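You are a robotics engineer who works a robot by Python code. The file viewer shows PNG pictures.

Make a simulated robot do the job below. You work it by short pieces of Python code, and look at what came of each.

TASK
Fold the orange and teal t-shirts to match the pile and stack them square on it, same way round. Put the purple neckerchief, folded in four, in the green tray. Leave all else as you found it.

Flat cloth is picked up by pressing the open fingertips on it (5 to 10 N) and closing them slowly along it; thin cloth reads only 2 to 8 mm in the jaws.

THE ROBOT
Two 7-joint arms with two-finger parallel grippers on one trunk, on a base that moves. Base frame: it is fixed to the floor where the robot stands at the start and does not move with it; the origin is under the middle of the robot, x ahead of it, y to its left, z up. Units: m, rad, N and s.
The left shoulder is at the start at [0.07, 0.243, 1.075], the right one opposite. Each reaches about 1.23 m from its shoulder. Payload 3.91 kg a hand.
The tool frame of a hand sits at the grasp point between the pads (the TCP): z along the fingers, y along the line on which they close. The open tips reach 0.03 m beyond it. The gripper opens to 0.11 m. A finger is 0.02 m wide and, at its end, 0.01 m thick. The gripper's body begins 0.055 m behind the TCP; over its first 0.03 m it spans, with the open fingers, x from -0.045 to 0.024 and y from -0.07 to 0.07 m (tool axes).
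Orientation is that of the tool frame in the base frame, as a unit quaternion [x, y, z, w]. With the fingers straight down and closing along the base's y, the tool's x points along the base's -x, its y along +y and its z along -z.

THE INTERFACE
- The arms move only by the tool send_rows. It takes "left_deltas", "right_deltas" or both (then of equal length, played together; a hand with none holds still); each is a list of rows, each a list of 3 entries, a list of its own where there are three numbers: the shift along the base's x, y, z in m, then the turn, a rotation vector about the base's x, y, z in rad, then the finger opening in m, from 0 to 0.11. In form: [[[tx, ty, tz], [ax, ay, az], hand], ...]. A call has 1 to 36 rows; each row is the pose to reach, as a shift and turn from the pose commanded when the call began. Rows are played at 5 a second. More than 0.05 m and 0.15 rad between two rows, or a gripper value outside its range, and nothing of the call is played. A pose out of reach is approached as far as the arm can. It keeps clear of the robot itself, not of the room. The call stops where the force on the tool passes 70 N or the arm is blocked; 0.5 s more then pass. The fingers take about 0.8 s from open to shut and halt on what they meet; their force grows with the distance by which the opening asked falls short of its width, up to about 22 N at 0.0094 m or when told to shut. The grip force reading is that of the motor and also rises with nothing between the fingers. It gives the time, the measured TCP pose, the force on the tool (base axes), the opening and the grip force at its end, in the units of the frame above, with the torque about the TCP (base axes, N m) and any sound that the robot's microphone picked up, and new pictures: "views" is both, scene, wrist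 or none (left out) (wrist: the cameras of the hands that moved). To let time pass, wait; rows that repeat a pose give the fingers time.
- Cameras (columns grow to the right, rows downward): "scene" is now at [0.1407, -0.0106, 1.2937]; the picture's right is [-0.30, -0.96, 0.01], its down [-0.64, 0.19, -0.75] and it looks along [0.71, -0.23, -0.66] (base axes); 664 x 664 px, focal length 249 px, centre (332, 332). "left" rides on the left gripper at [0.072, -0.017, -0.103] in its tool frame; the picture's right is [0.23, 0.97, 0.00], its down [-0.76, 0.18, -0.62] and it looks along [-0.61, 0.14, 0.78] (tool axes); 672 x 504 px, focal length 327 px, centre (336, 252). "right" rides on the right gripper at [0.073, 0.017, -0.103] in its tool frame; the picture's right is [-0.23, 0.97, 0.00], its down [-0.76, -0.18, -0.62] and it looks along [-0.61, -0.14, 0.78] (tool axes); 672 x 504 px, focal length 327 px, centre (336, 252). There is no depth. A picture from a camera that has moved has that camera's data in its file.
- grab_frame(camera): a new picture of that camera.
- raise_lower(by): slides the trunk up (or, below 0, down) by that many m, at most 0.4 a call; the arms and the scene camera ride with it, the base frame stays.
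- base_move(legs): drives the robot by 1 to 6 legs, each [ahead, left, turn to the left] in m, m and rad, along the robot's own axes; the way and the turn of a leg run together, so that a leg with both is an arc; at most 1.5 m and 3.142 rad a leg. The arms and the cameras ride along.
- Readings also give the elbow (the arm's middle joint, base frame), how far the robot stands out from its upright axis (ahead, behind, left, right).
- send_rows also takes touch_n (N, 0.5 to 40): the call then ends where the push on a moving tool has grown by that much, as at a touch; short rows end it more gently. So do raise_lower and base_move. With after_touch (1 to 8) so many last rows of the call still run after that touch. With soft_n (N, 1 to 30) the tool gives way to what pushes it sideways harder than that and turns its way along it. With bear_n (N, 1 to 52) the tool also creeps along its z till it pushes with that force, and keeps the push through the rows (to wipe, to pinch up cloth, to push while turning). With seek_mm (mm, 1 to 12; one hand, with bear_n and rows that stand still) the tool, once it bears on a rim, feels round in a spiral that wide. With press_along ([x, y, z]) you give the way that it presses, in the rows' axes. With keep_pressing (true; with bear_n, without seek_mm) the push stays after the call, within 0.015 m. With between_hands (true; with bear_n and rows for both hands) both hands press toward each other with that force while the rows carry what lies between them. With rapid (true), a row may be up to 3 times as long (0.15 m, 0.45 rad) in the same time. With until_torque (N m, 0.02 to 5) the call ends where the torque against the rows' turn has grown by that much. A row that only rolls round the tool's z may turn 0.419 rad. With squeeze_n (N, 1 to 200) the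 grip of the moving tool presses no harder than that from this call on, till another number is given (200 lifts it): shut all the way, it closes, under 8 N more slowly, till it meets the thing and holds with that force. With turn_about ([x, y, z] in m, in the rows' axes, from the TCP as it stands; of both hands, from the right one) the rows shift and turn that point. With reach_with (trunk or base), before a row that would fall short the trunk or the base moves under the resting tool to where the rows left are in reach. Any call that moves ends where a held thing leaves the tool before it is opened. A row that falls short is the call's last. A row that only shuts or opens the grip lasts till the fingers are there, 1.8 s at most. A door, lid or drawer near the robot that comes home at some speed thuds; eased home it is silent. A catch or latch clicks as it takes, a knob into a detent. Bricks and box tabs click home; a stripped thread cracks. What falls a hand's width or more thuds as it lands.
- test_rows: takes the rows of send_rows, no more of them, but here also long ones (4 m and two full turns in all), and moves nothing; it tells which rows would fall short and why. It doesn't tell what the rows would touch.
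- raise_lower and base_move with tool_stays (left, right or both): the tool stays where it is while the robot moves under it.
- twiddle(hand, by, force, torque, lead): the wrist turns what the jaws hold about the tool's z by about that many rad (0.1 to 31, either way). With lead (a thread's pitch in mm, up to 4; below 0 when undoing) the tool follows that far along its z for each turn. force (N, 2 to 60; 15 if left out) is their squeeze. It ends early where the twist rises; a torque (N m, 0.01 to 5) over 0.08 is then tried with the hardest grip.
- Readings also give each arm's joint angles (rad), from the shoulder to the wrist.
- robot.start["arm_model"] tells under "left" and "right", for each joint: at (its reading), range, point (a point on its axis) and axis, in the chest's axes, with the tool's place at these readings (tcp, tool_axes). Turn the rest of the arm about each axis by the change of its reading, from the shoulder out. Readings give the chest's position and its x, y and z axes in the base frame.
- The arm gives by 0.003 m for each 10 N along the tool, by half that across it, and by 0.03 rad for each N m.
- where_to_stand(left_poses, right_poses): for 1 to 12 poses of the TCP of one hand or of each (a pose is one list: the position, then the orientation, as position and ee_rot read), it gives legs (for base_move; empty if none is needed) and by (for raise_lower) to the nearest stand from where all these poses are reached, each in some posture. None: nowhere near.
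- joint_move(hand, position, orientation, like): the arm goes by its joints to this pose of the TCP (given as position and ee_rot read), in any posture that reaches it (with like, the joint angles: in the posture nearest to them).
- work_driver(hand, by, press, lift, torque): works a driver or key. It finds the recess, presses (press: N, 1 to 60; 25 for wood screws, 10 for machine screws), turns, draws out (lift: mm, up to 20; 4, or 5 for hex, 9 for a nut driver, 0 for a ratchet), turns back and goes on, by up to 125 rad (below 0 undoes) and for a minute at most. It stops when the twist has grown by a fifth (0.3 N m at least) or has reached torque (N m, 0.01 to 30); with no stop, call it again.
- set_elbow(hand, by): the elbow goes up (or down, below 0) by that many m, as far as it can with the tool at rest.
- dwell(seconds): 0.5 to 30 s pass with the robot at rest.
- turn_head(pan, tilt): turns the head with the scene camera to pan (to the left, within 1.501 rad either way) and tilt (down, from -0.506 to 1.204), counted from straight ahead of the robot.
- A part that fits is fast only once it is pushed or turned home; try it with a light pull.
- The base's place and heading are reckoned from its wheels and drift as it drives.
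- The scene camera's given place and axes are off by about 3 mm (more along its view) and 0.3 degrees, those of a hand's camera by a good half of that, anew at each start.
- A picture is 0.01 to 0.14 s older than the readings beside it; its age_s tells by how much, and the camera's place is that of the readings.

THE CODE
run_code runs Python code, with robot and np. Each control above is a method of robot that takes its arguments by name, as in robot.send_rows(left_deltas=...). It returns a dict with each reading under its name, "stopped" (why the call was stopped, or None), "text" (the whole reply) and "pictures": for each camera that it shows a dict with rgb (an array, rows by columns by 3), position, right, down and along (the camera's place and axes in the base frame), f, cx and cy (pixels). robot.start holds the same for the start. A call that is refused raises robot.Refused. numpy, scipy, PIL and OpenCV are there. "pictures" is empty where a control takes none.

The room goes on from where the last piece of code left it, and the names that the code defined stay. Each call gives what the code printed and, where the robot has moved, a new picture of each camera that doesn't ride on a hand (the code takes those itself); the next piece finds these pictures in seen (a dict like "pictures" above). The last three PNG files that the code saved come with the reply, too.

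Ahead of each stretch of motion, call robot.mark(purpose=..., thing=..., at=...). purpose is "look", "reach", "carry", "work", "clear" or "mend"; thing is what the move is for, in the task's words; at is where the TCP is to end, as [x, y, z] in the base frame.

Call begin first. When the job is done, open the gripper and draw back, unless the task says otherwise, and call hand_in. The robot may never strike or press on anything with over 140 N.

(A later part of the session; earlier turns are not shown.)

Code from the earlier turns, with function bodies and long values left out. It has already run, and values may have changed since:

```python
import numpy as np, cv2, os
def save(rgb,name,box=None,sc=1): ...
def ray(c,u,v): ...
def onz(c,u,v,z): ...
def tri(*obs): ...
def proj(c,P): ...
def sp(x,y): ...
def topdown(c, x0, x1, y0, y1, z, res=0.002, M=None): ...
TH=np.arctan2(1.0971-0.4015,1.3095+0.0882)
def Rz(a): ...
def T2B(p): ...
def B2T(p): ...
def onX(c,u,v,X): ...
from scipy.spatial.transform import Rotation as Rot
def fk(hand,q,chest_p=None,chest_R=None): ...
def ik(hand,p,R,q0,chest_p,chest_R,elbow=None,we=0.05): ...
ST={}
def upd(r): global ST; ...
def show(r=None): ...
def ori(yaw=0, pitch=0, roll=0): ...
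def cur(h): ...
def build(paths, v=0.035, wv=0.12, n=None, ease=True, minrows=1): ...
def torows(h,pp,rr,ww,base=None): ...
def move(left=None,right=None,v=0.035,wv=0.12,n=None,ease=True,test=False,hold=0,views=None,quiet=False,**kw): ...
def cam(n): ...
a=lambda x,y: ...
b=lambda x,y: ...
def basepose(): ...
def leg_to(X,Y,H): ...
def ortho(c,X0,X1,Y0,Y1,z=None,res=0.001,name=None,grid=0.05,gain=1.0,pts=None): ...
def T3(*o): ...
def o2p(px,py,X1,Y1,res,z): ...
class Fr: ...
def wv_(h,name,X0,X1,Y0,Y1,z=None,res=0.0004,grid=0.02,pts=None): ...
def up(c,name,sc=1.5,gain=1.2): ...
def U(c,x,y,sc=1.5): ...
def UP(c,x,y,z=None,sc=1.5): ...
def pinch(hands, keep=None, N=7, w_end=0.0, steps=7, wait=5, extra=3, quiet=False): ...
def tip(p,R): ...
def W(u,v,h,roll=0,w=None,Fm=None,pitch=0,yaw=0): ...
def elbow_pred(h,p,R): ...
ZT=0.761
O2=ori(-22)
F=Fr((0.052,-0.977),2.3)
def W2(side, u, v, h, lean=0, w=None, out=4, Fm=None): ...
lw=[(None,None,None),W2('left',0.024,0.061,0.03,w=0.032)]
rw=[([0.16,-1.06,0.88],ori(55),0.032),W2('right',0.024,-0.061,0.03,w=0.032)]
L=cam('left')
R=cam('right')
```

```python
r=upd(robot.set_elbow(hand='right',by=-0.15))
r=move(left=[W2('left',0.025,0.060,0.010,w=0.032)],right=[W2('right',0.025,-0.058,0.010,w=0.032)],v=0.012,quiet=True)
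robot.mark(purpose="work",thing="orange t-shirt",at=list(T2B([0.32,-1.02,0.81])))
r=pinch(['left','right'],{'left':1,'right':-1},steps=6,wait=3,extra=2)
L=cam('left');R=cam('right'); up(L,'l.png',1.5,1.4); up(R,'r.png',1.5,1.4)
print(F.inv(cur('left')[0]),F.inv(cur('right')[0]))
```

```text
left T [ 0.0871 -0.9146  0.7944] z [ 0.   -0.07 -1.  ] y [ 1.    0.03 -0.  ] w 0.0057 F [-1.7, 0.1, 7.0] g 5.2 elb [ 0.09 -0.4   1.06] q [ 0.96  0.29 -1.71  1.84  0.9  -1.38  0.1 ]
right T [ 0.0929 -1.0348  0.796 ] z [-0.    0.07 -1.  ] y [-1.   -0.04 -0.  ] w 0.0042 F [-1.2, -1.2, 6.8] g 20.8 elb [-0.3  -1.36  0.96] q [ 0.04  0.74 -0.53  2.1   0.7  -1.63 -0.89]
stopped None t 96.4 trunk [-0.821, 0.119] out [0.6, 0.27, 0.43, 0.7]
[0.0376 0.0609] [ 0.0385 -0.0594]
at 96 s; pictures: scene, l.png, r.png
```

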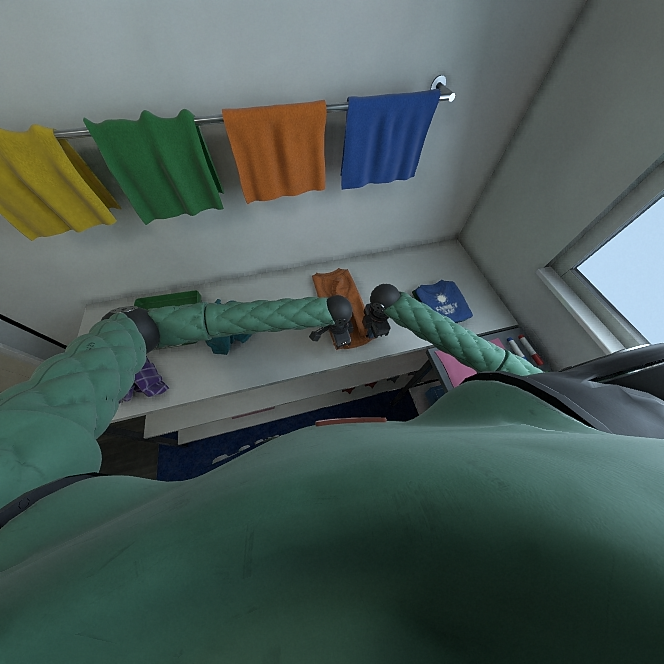

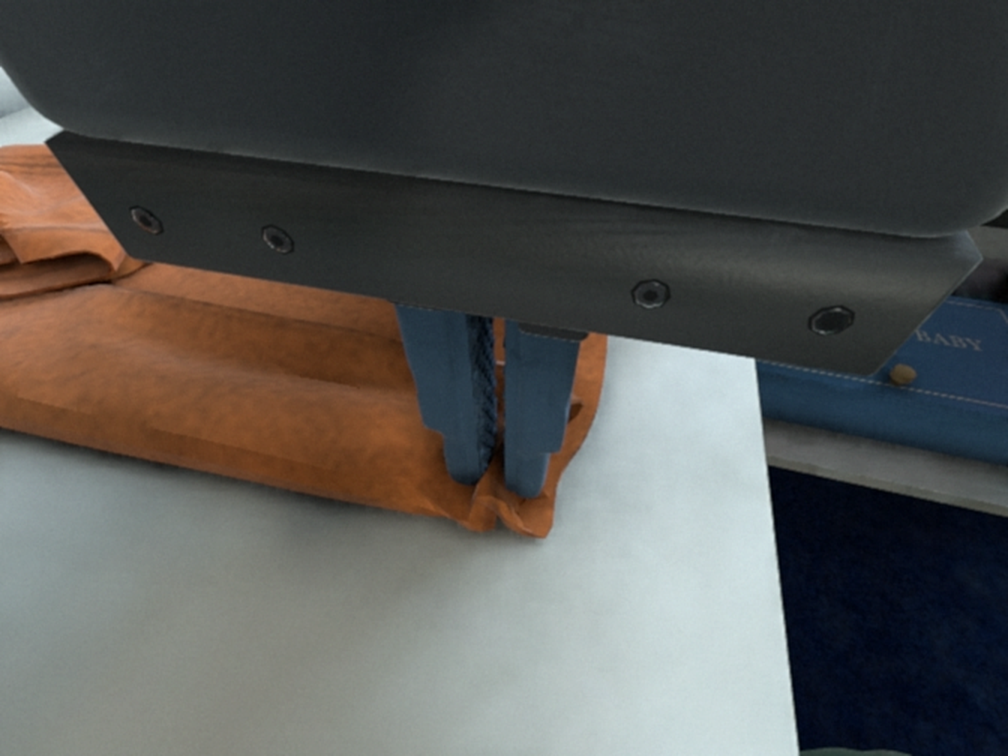

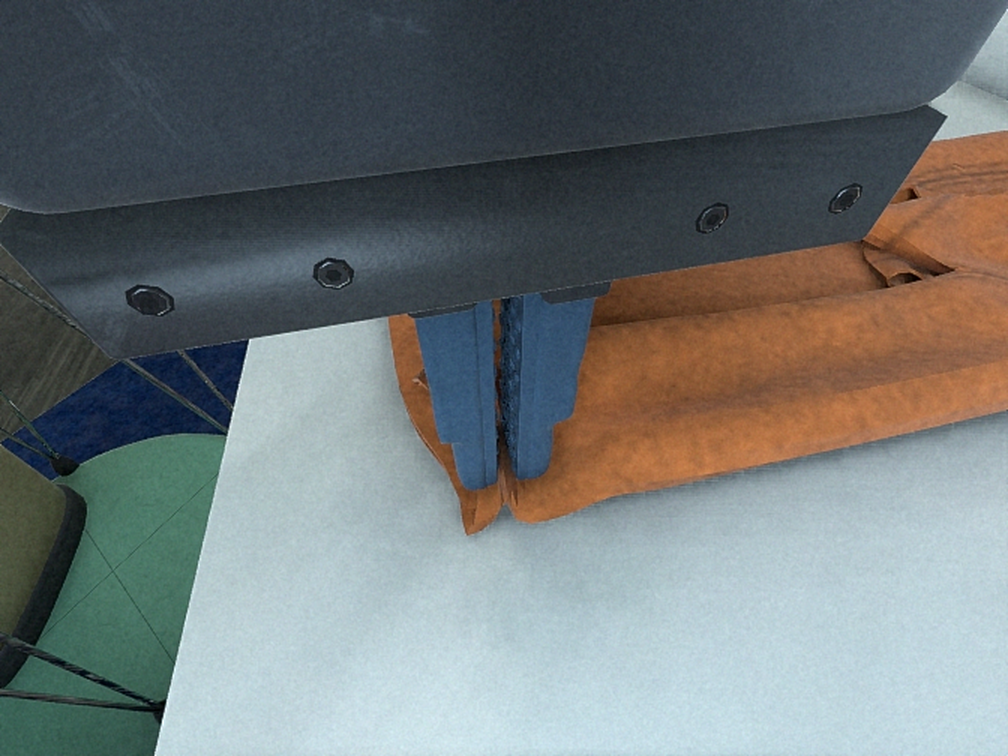

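```python
lw=[W2('left',0.02,0.060,0.016),W2('left',-0.048,0.060,0.022)]
rw=[W2('right',0.02,-0.058,0.016),W2('right',-0.048,-0.058,0.022)]
r=move(left=lw,right=rw,v=0.018)
L=cam('left');R=cam('right'); up(L,'l.png',1.5,1.4); up(R,'r.png',1.5,1.4)
ortho(cam('scene'),-0.05,0.5,-1.25,-0.7,res=0.0007,name='c.png',gain=1.4)
```

```text
left T [ 0.0026 -0.9161  0.8105] z [ 0.   -0.07 -1.  ] y [ 1.    0.04 -0.  ] w 0.0048 F [0.0, 0.3, 0.1] g 3.1 elb [ 0.07 -0.41  1.05] q [ 0.91  0.29 -1.74  1.98  0.82 -1.46  0.25]
right T [ 0.0061 -1.0386  0.8106] z [-0.01  0.07 -1.  ] y [-1.   -0.04  0.01] w 0.0042 F [0.1, 0.0, 0.2] g 20.9 elb [-0.36 -1.39  0.99] q [-0.12  0.82 -0.5   2.25  0.67 -1.6  -0.82]
stopped None t 98.1 trunk [-0.821, 0.119] out [0.58, 0.27, 0.43, 0.73]
at 98 s; pictures: scene, l.png, r.png, c.png
```

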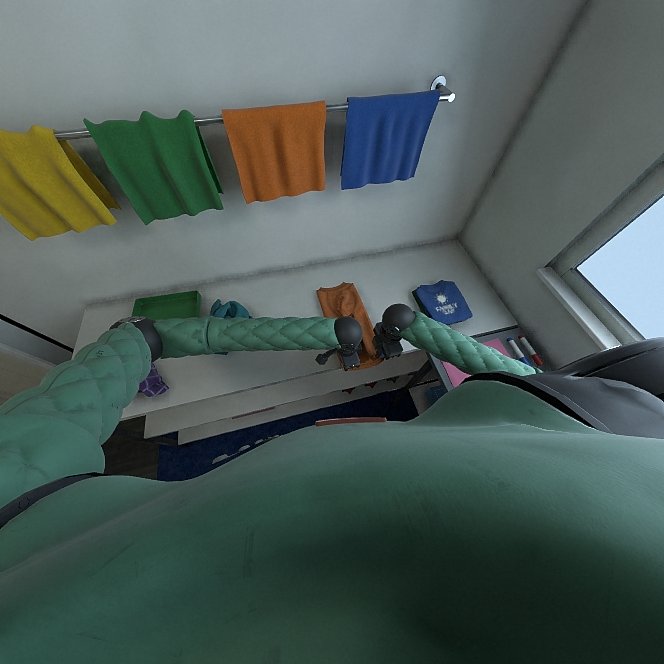

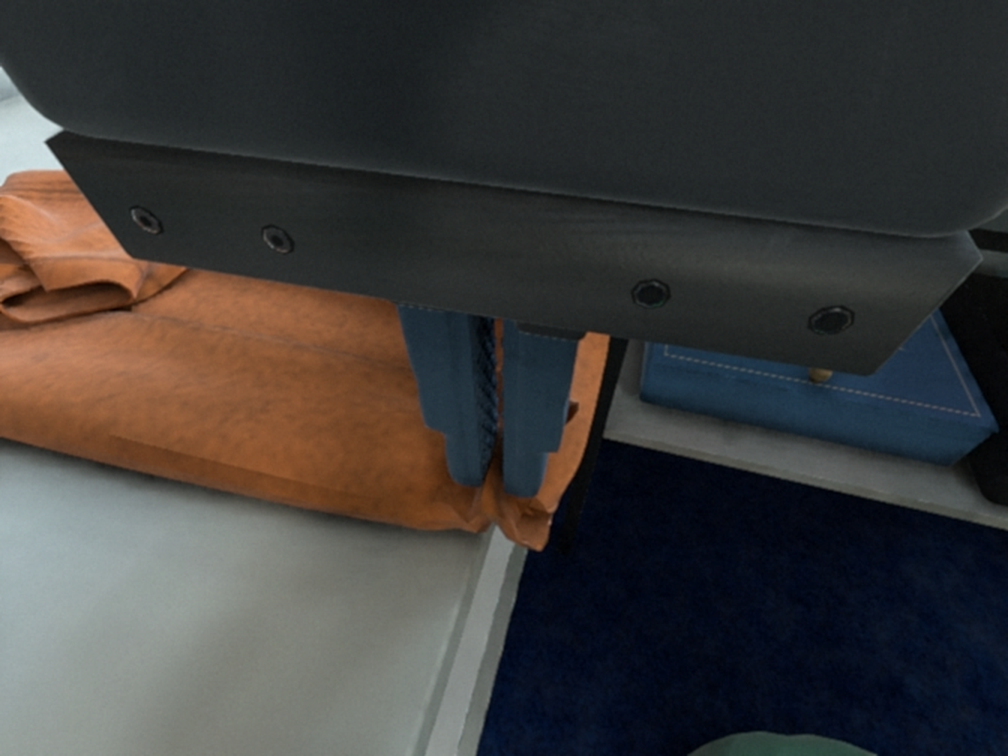

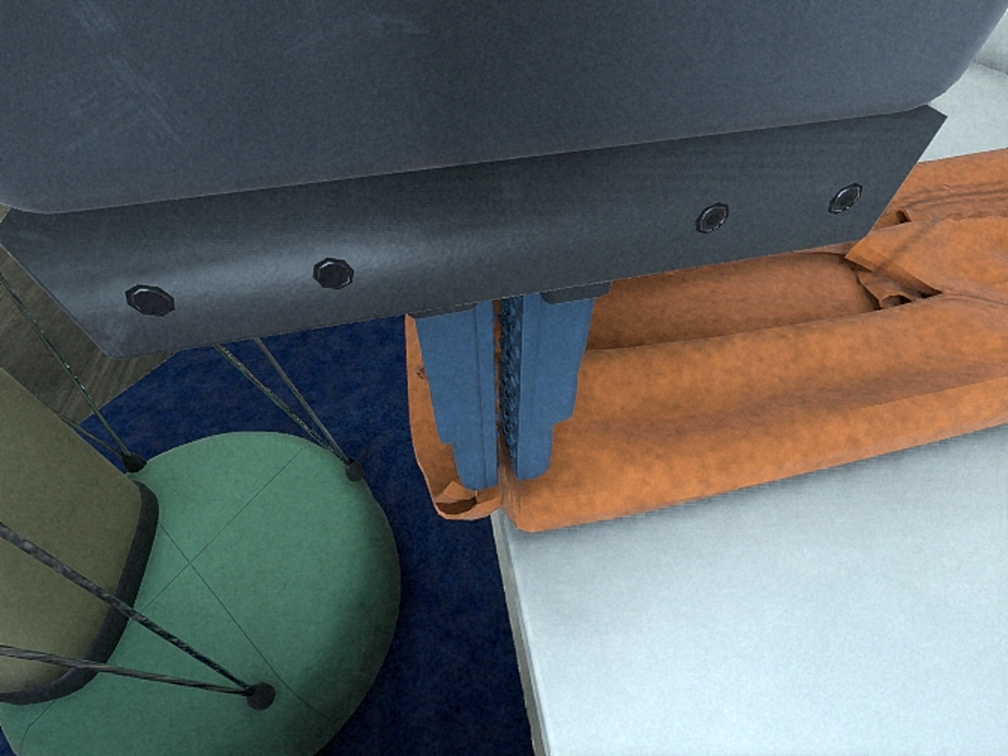

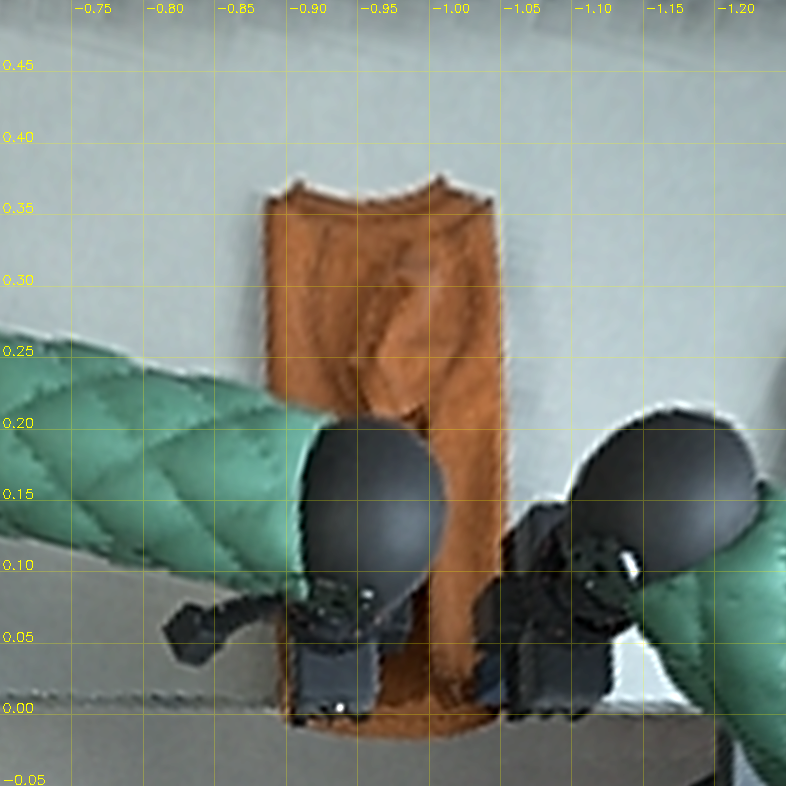

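```python
path=[(-0.028,0.060,3),(0.025,0.108,7),(0.11,0.135,11),(0.195,0.108,16),(0.243,0.066,21),(0.262,0.034,26)]
lw=[W2('left',u,0.060,h,l) for u,h,l in path]
rw=[W2('right',u,-0.058,h,l) for u,h,l in path]
move(left=lw,right=rw,test=True)
r=move(left=lw,right=rw,v=0.024)
L=cam('left');R=cam('right'); up(L,'l.png',1.5,1.4); up(R,'r.png',1.5,1.4)
ortho(cam('scene'),-0.05,0.5,-1.25,-0.7,res=0.0007,name='c.png',gain=1.4)
```

```text
14 every row is in reach
left T [ 0.3243 -0.9038  0.8217] z [-0.44 -0.09 -0.89] y [ 0.9   0.04 -0.44] w 0.0048 F [0.1, 0.0, 0.5] g 2.5 elb [ 0.12 -0.48  1.1 ] q [ 1.04  0.15 -1.46  1.17  1.5  -1.54 -0.52]
right T [ 0.3291 -1.026   0.8208] z [-0.43  0.05 -0.9 ] y [-0.9  -0.04  0.43] w 0.0042 F [-0.1, 0.0, 0.5] g 20.7 elb [-0.02 -1.3   1.06] q [ 0.75  0.62 -0.99  1.41  1.24 -1.82 -0.95]
stopped None t 102.7 trunk [-0.821, 0.119] out [0.9, 0.27, 0.37, 0.63]
at 104 s; pictures: scene, l.png, r.png, c.png
```

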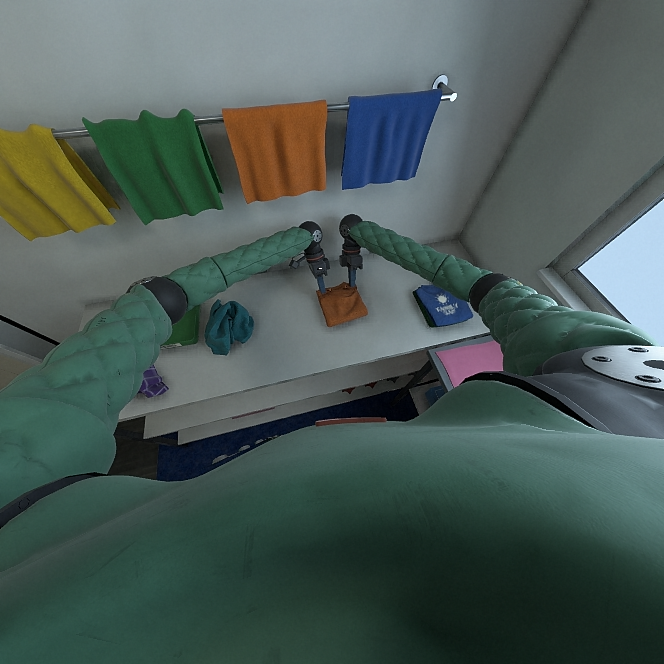

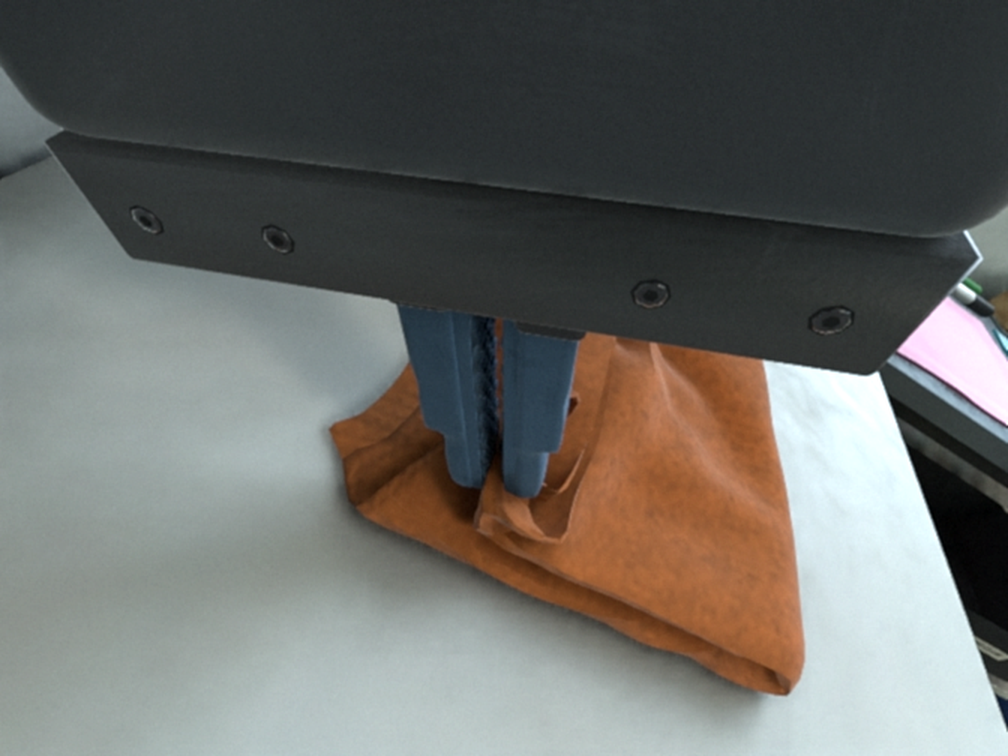

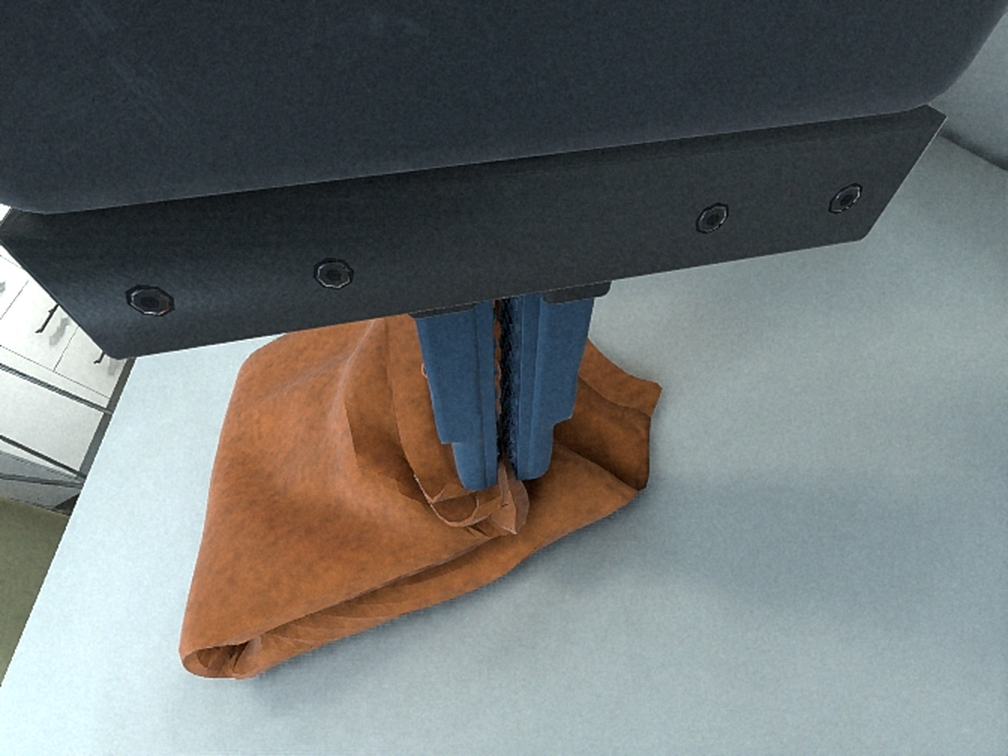

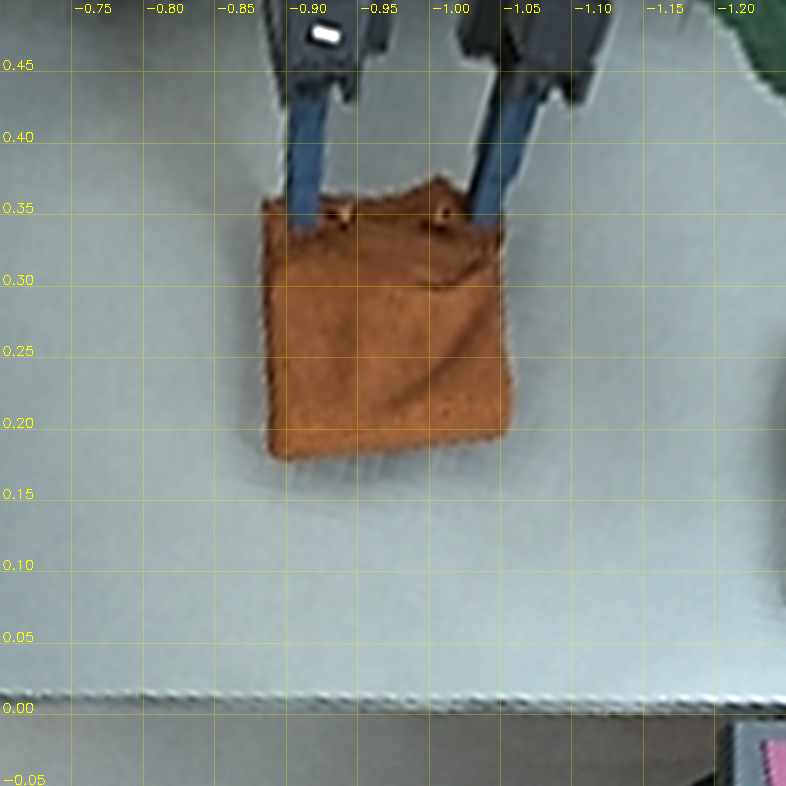

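```python
r=move(left=[W2('left',0.260,0.060,0.032,24)],right=[W2('right',0.250,-0.059,0.030,24)],n=2,quiet=True)
robot.mark(purpose="clear",thing="orange t-shirt",at=list(T2B([0.33,-1.04,0.9])))
r=move(left=[W2('left',0.250,0.060,0.037,22,0.03)],right=[W2('right',0.240,-0.059,0.035,22,0.03)],n=3,quiet=True)
path=[(0.258,0.030,10),(0.30,0.027,0),(0.322,0.028,-5),(0.325,0.06,-8)]
lw=[W2('left',u,0.056,h,l,0.03) for u,h,l in path]+[W2('left',0.22,0.14,0.11,-3,0.03)]
rw=[W2('right',u,-0.054,h,l,0.03) for u,h,l in path]+[W2('right',0.22,-0.11,0.11,-3,0.03)]
r=move(left=lw,right=rw,v=0.02,wv=0.08)
L=cam('left');R=cam('right'); up(L,'l.png',1.5,1.4); up(R,'r.png',1.5,1.4)
ortho(cam('scene'),-0.05,0.5,-1.25,-0.7,res=0.0007,name='c.png',gain=1.4)
```

```text
left T [ 0.2639 -0.8265  0.9011] z [ 0.06 -0.07 -1.  ] y [1.   0.04 0.06] w 0.0297 F [0.2, 0.1, 0.3] g 0.2 elb [ 0.11 -0.33  1.15] q [ 1.12  0.43 -1.57  1.78  1.07 -1.4  -0.16]
right T [ 0.2748 -1.0812  0.901 ] z [ 0.05  0.07 -1.  ] y [-1.   -0.04 -0.05] w 0.0304 F [0.2, 0.3, 0.0] g 0.0 elb [-0.13 -1.42  1.1 ] q [ 0.62  0.91 -0.89  1.88  1.03 -1.5  -0.84]
stopped None t 111.8 trunk [-0.821, 0.119] out [0.75, 0.27, 0.5, 0.75]
at 112 s; pictures: scene, l.png, r.png, c.png
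```

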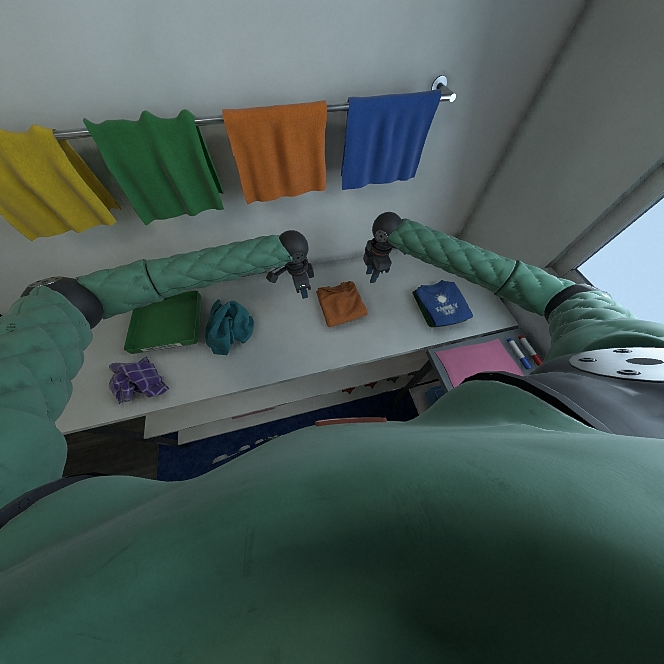

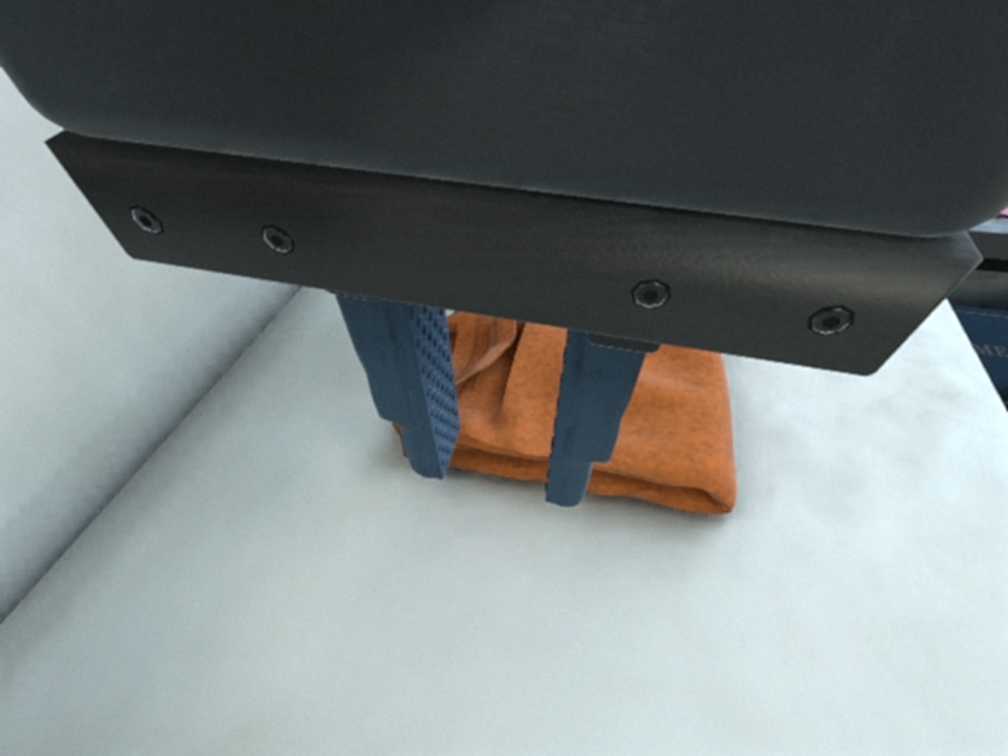

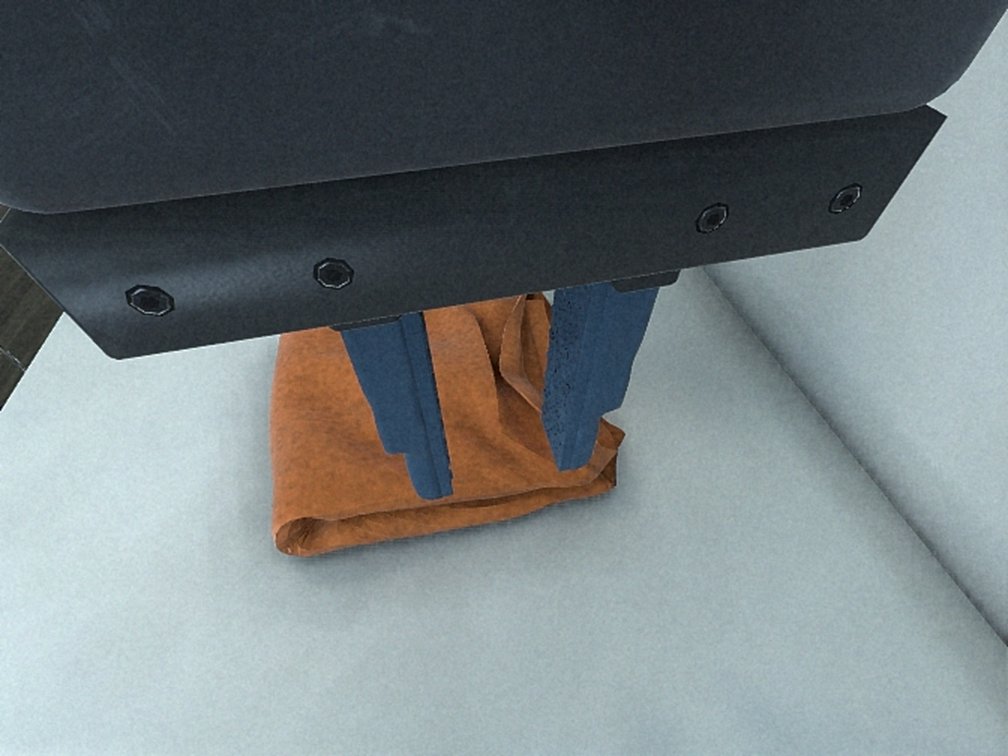

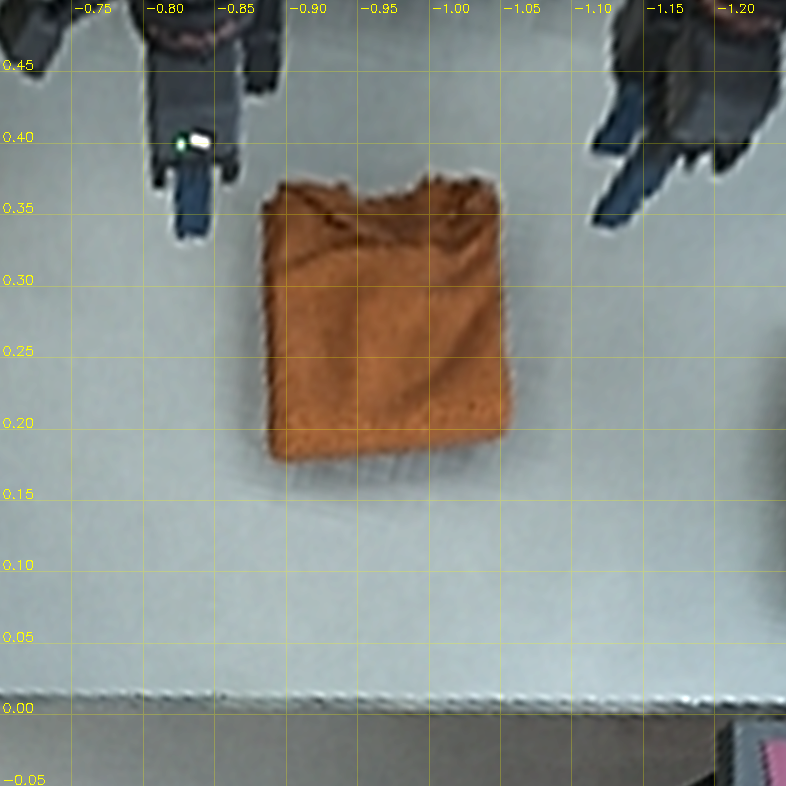

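```python
ortho(R,0.14,0.40,-1.09,-0.85,z=ZT+0.015,res=0.0003,name='a.png',grid=0.02,gain=1.5)
ortho(L,0.14,0.40,-1.09,-0.85,z=ZT+0.015,res=0.0003,name='b.png',grid=0.02,gain=1.3)
def sim(h,wps,v=0.035,wv=0.12,q=None,every=3):
    cp=np.array(ST['chest position']); cR=np.array(ST['chest axes']).T
    out,N=build({h:wps},v,wv); pp,rr,ww=out[h]; q=np.array(ST[h+'_joint angles']) if q is None else q
    for i in range(N):
        q,e,pts=ik(h,T2B(pp[i]),Rz(TH)@rr[i].as_matrix(),q,cp,cR)
        if i%every==0 or i==N-1: print(i,pp[i].round(2),'q',q.round(2),'e',round(e,3),'elb',B2T(pts[3]).round(2))
    return q
q=sim('right',[([0.19,-0.97,0.80],ori(94),None),([0.24,-0.97,1.02],ori(94),None),([0.245,-1.16,1.02],ori(3),None),([0.25,-1.35,1.02],ori(-88),None),([0.15,-1.35,0.96],ori(-88),None),([0.075,-1.35,0.84],Rot.from_rotvec([0,-0.4,0]).as_matrix()@ori(-88),None)],every=5)
```

```text
0 [ 0.26 -1.06  0.88] q [ 0.61  0.87 -0.92  1.88  0.99 -1.52 -0.81] e 0.0 elb [-0.12 -1.41  1.08]
5 [ 0.2  -0.98  0.81] q [ 0.54  0.77 -1.03  1.91  0.84 -1.53 -0.69] e 0.0 elb [-0.12 -1.37  1.03]
10 [ 0.21 -0.97  0.88] q [ 0.61  0.76 -1.    1.98  0.9  -1.66 -0.66] e 0.0 elb [-0.09 -1.37  1.04]
15 [ 0.24 -0.97  1.02] q [ 0.76  0.74 -0.9   2.04  1.06 -1.86 -0.56] e 0.0 elb [-0.04 -1.36  1.08]
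20 [ 0.24 -1.02  1.02] q [ 0.67  0.78 -0.77  2.03  1.05 -1.89 -0.07] e 0.0 elb [-0.08 -1.38  1.07]
25 [ 0.24 -1.12  1.02] q [ 0.55  0.88 -0.6   2.01  1.05 -1.88  0.39] e 0.0 elb [-0.13 -1.42  1.08]
30 [ 0.25 -1.2   1.02] q [ 0.44  0.93 -0.43  1.96  1.05 -1.87  0.85] e 0.0 elb [-0.17 -1.44  1.08]
35 [ 0.25 -1.3   1.02] q [ 0.34  0.97 -0.26  1.88  1.04 -1.86  1.28] e 0.0 elb [-0.21 -1.46  1.09]
40 [ 0.25 -1.35  1.02] q [ 0.29  0.94 -0.14  1.82  1.   -1.89  1.7 ] e 0.0 elb [-0.22 -1.45  1.07]
45 [ 0.16 -1.35  0.97] q [-0.03  0.96  0.05  1.97  0.99 -1.81  1.83] e 0.0 elb [-0.32 -1.46  1.06]
50 [ 0.09 -1.35  0.88] q [-0.4   0.81  0.26  2.07  0.78 -1.41  1.72] e 0.0 elb [-0.46 -1.41  1.02]
52 [ 0.08 -1.35  0.84] q [-0.48  0.74  0.29  2.06  0.72 -1.25  1.67] e 0.0 elb [-0.5  -1.39  1.01]
at 112 s; pictures: a.png, b.png
```

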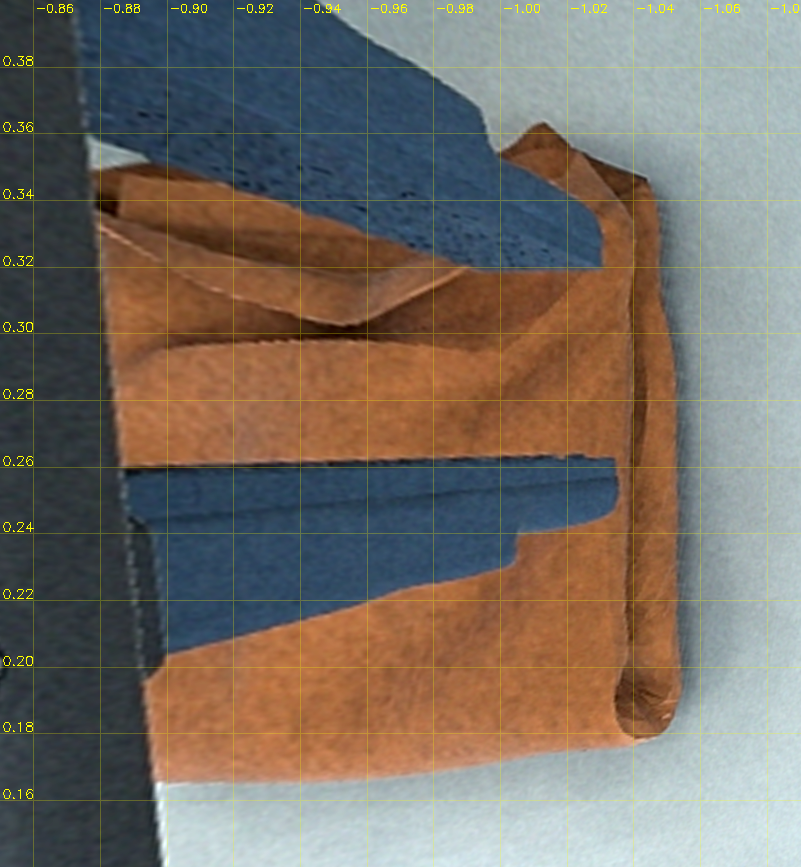

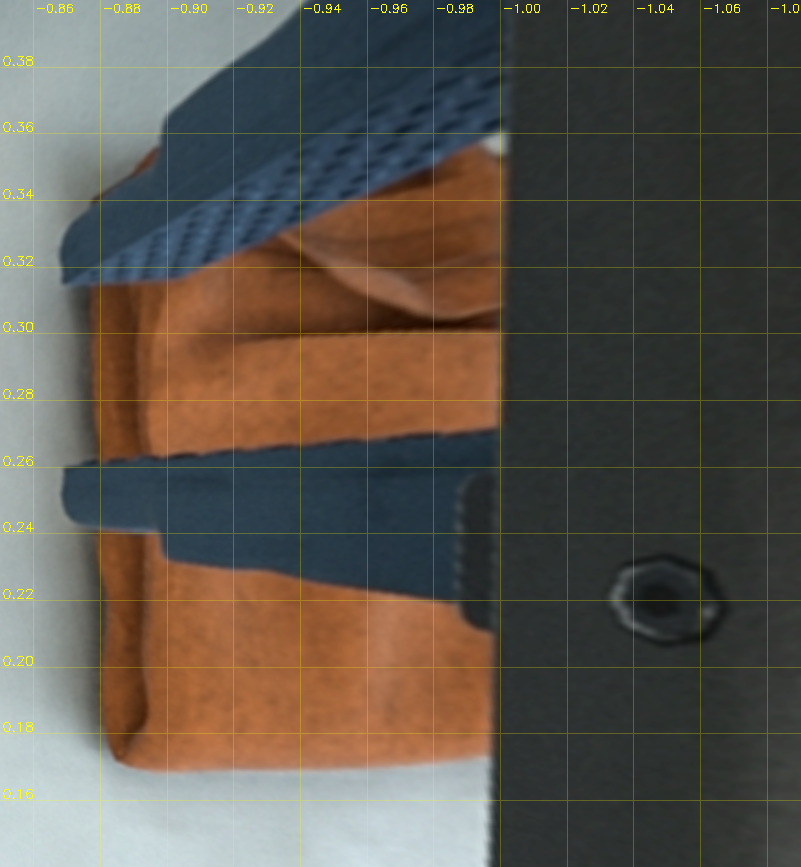

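```python
OR=ori(92.5)
robot.mark(purpose="reach",thing="orange t-shirt",at=list(T2B([0.182,-0.968,0.797])))
r=move(left=[([0.20,-0.70,0.96],ori(-45),0.05),([0.16,-0.60,0.98],ori(0),0.05)],right=[([0.195,-0.98,0.875],OR,0.038),([0.182,-0.968,0.83],OR,0.038)],v=0.03,wv=0.13)
r=upd(robot.set_elbow(hand='right',by=-0.07))
r=move(right=[([0.182,-0.968,0.80],OR,0.038)],v=0.012,quiet=True)
R=cam('right'); up(R,'r0.png',1.2,1.4)
r=pinch(['right'],{'right':-1},steps=7,wait=3,extra=2)
R=cam('right'); up(R,'r.png',1.2,1.4)
L=cam('left'); LT1=L; up(L,'l.png',1.5,1.4)
```

```text
left T [ 0.1606 -0.5993  0.98  ] z [-0.  0. -1.] y [0. 1. 0.] w 0.0495 F [0.2, 0.1, 0.5] g 0.0 elb [-0.03 -0.13  1.17] q [ 0.96  0.87 -1.32  2.19  1.12 -1.61  1.27]
right T [ 0.1821 -0.967   0.8305] z [ 0.  0. -1.] y [-1.   -0.05 -0.  ] w 0.0363 F [0.0, 0.1, 0.5] g 0.0 elb [-0.13 -1.37  1.04] q [ 0.54  0.78 -1.03  1.99  0.85 -1.58 -0.63]
stopped None t 115.5 trunk [-0.821, 0.119] out [0.66, 0.27, 0.72, 0.7]

left T [ 0.1605 -0.599   0.98  ] z [-0.  0. -1.] y [0. 1. 0.] w 0.0495 F [0.0, 0.0, 0.2] g 0.0 elb [-0.03 -0.13  1.17] q [ 0.97  0.88 -1.33  2.19  1.13 -1.6   1.27]
right T [ 0.1984 -0.9672  0.799 ] z [-0.  0. -1.] y [-1.   -0.05  0.  ] w 0.007 F [-1.2, -0.6, 7.0] g 4.1 elb [-0.17 -1.31  0.96] q [ 0.35  0.65 -0.78  1.91  0.7  -1.67 -0.81]
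stopped None t 125.6 trunk [-0.821, 0.119] out [0.67, 0.27, 0.72, 0.65]
at 126 s; pictures: scene, r0.png, r.png, l.png
```

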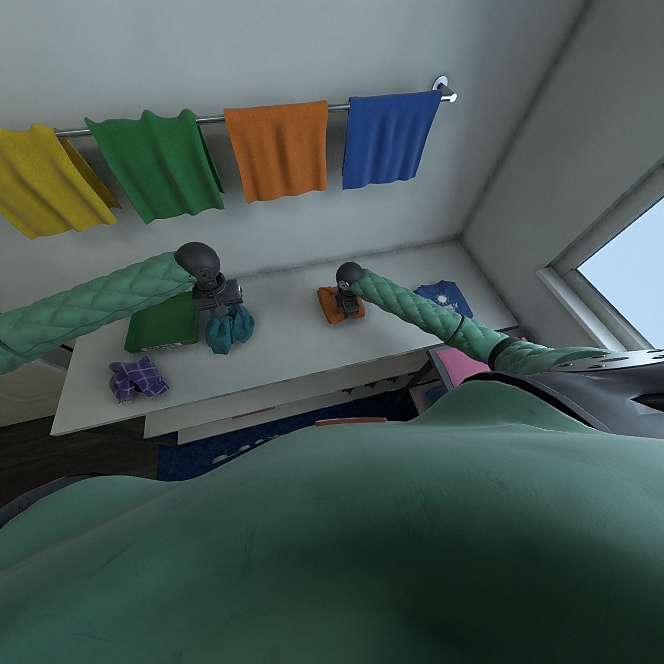

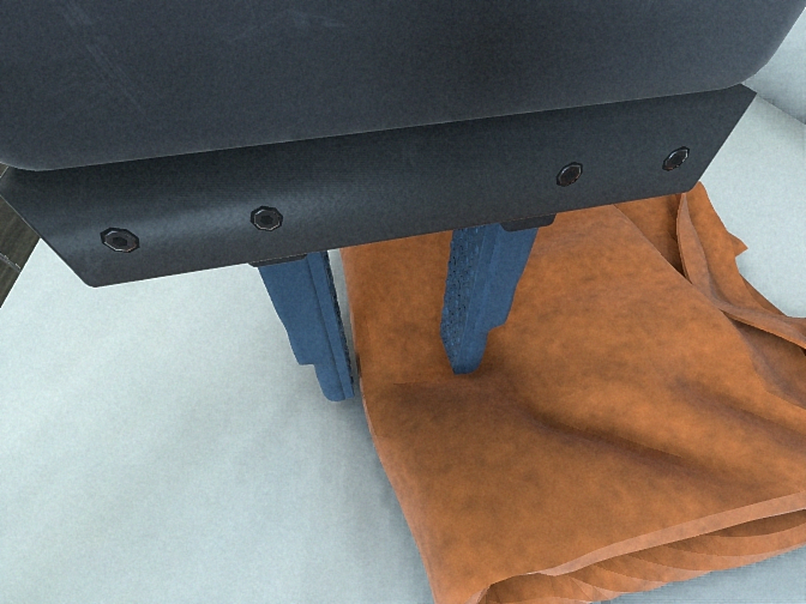

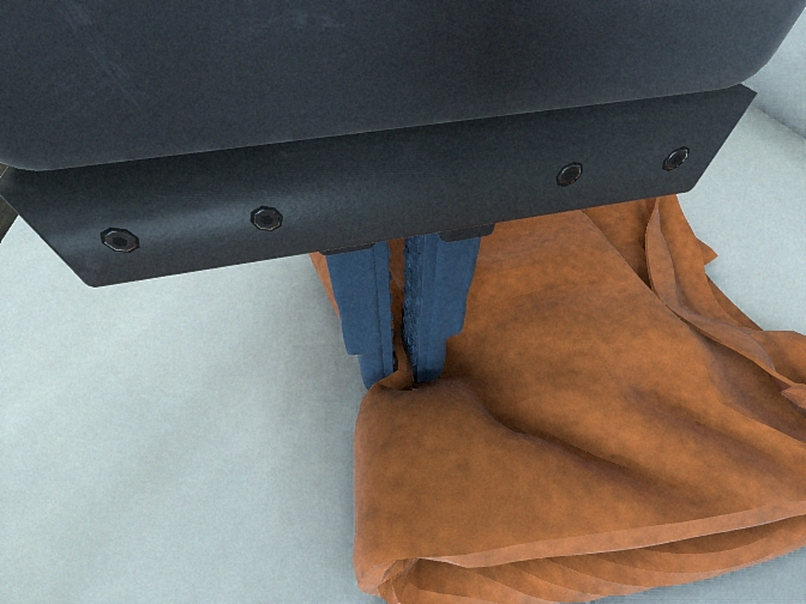

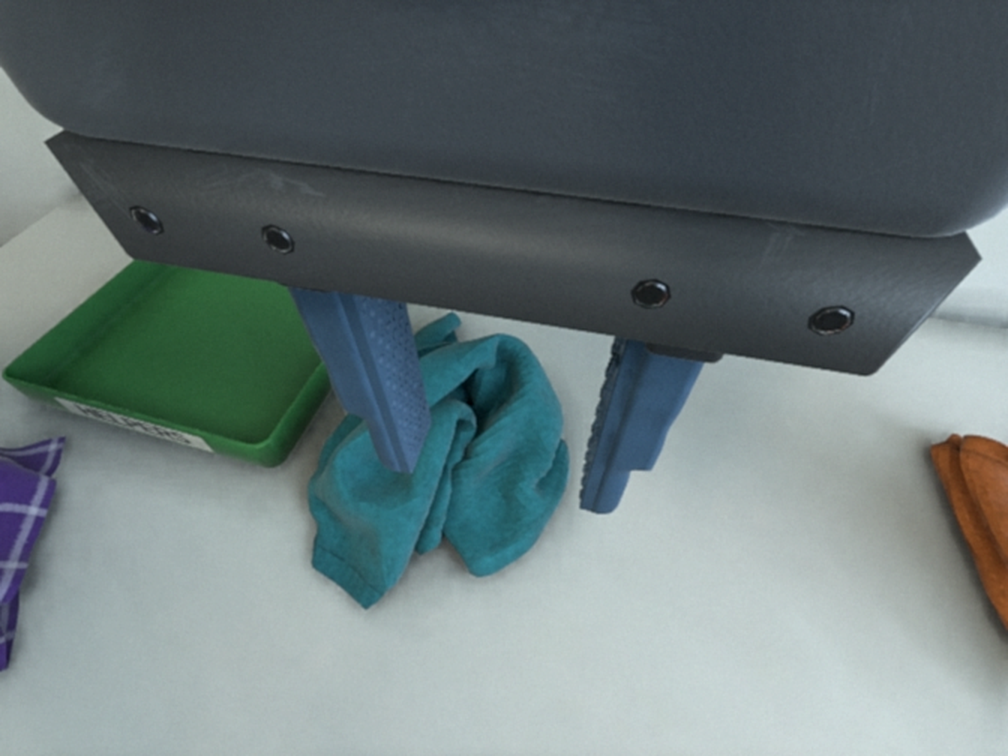

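```python
robot.mark(purpose="carry",thing="orange t-shirt",at=list(T2B([0.08,-1.35,0.84])))
r=move(right=[([0.20,-0.967,0.83],OR,None),([0.235,-0.966,0.89],OR,None)],v=0.018)
R=cam('right'); up(R,'r.png',1.2,1.4)
S=cam('scene'); save(np.clip(S['rgb']*1.4,0,255),'a.png',(290,240,400,340),8)
L=cam('left'); up(L,'l.png',1.2,1.4)
```

```text
left T [ 0.1606 -0.5992  0.9801] z [-0.  0. -1.] y [0. 1. 0.] w 0.0495 F [0.1, -0.1, 0.2] g 0.0 elb [-0.03 -0.13  1.17] q [ 0.97  0.88 -1.33  2.2   1.13 -1.6   1.27]
right T [ 0.2348 -0.9663  0.8866] z [-0.01 -0.01 -1.  ] y [-1.   -0.05  0.01] w 0.0042 F [0.2, 0.3, -0.5] g 22.1 elb [-0.12 -1.31  0.99] q [ 0.47  0.64 -0.74  1.94  0.79 -1.81 -0.79]
stopped None t 127.5 trunk [-0.821, 0.119] out [0.72, 0.27, 0.72, 0.64]
at 128 s; pictures: scene, r.png, a.png, l.png
```

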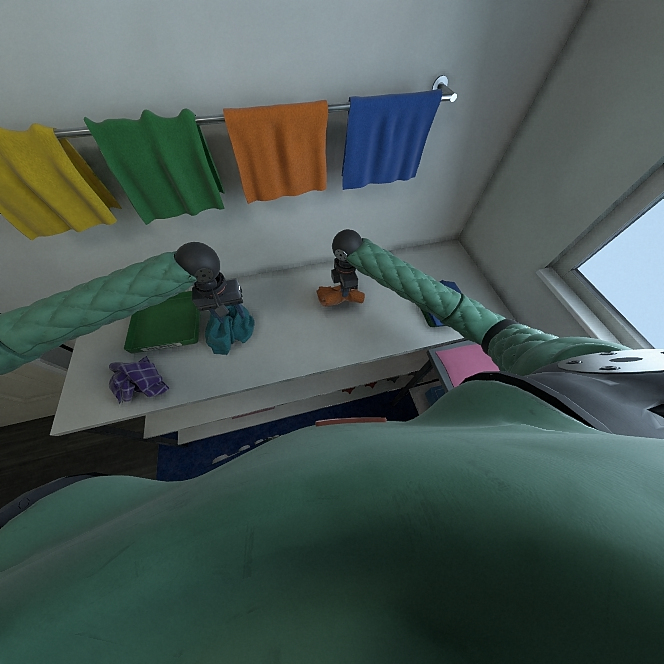

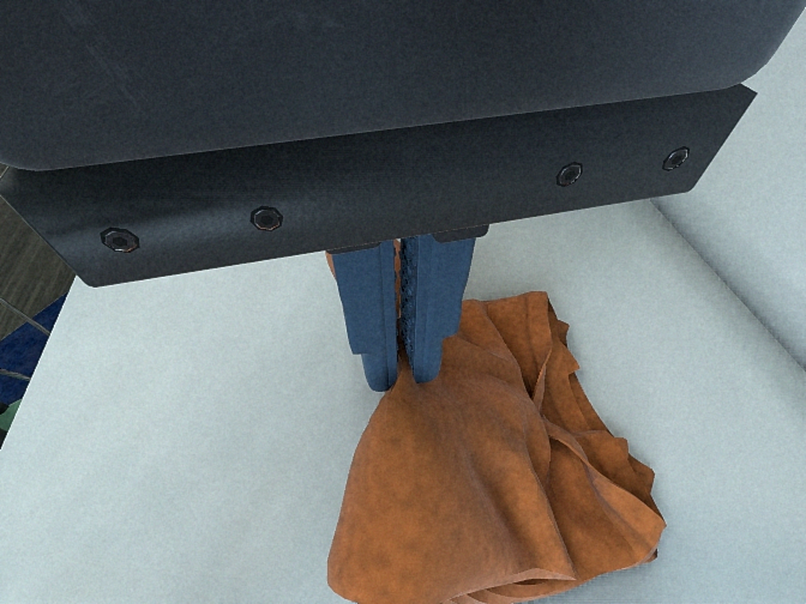

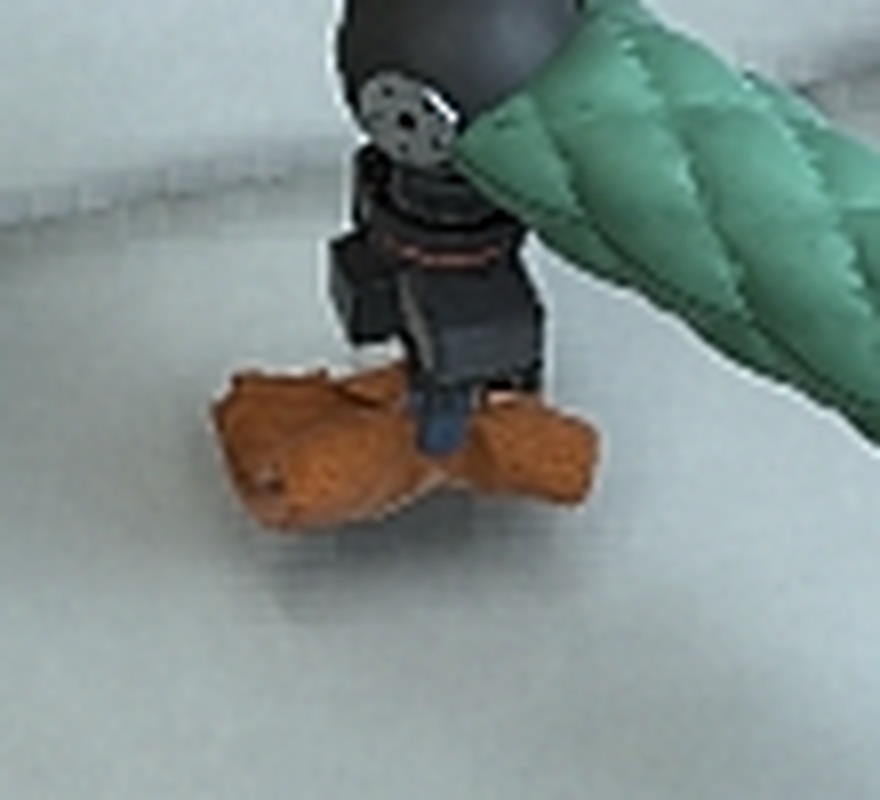

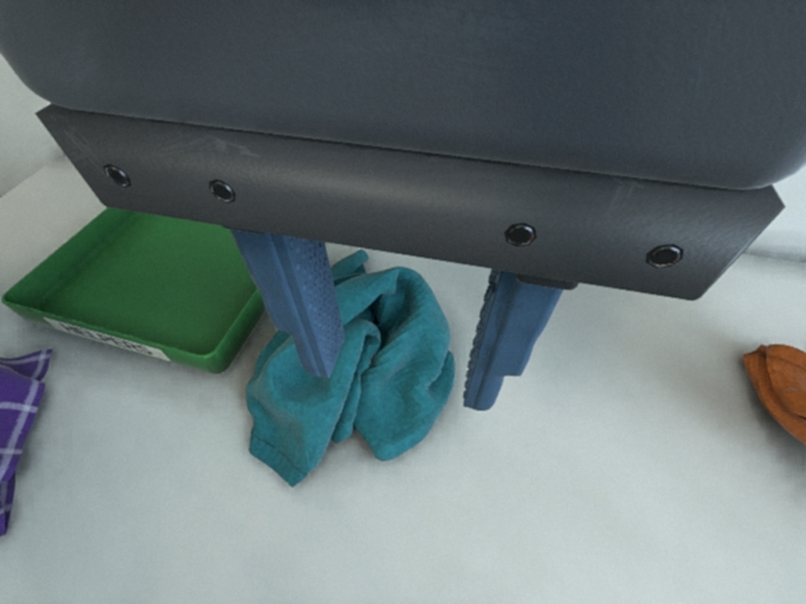

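```python
r=move(right=[([0.262,-0.966,0.94],OR,None),([0.265,-0.975,1.005],OR,None)],v=0.018)
R=cam('right'); up(R,'r.png',1.2,1.4)
S=cam('scene'); save(np.clip(S['rgb']*1.4,0,255),'a.png',(290,220,400,320),8)
```

```text
left T [ 0.1607 -0.5994  0.98  ] z [-0.  0. -1.] y [0. 1. 0.] w 0.0495 F [0.1, 0.1, 0.3] g 0.0 elb [-0.03 -0.13  1.17] q [ 0.97  0.88 -1.33  2.2   1.13 -1.6   1.27]
right T [ 0.2653 -0.975   1.0047] z [ 0.    0.01 -1.  ] y [-1.   -0.04 -0.  ] w 0.0042 F [-0.2, 0.2, -0.3] g 21.8 elb [-0.05 -1.36  1.1 ] q [ 0.78  0.77 -0.93  1.99  1.08 -1.79 -0.64]
stopped None t 130.0 trunk [-0.821, 0.119] out [0.74, 0.27, 0.72, 0.69]
at 131 s; pictures: scene, r.png, a.png
```

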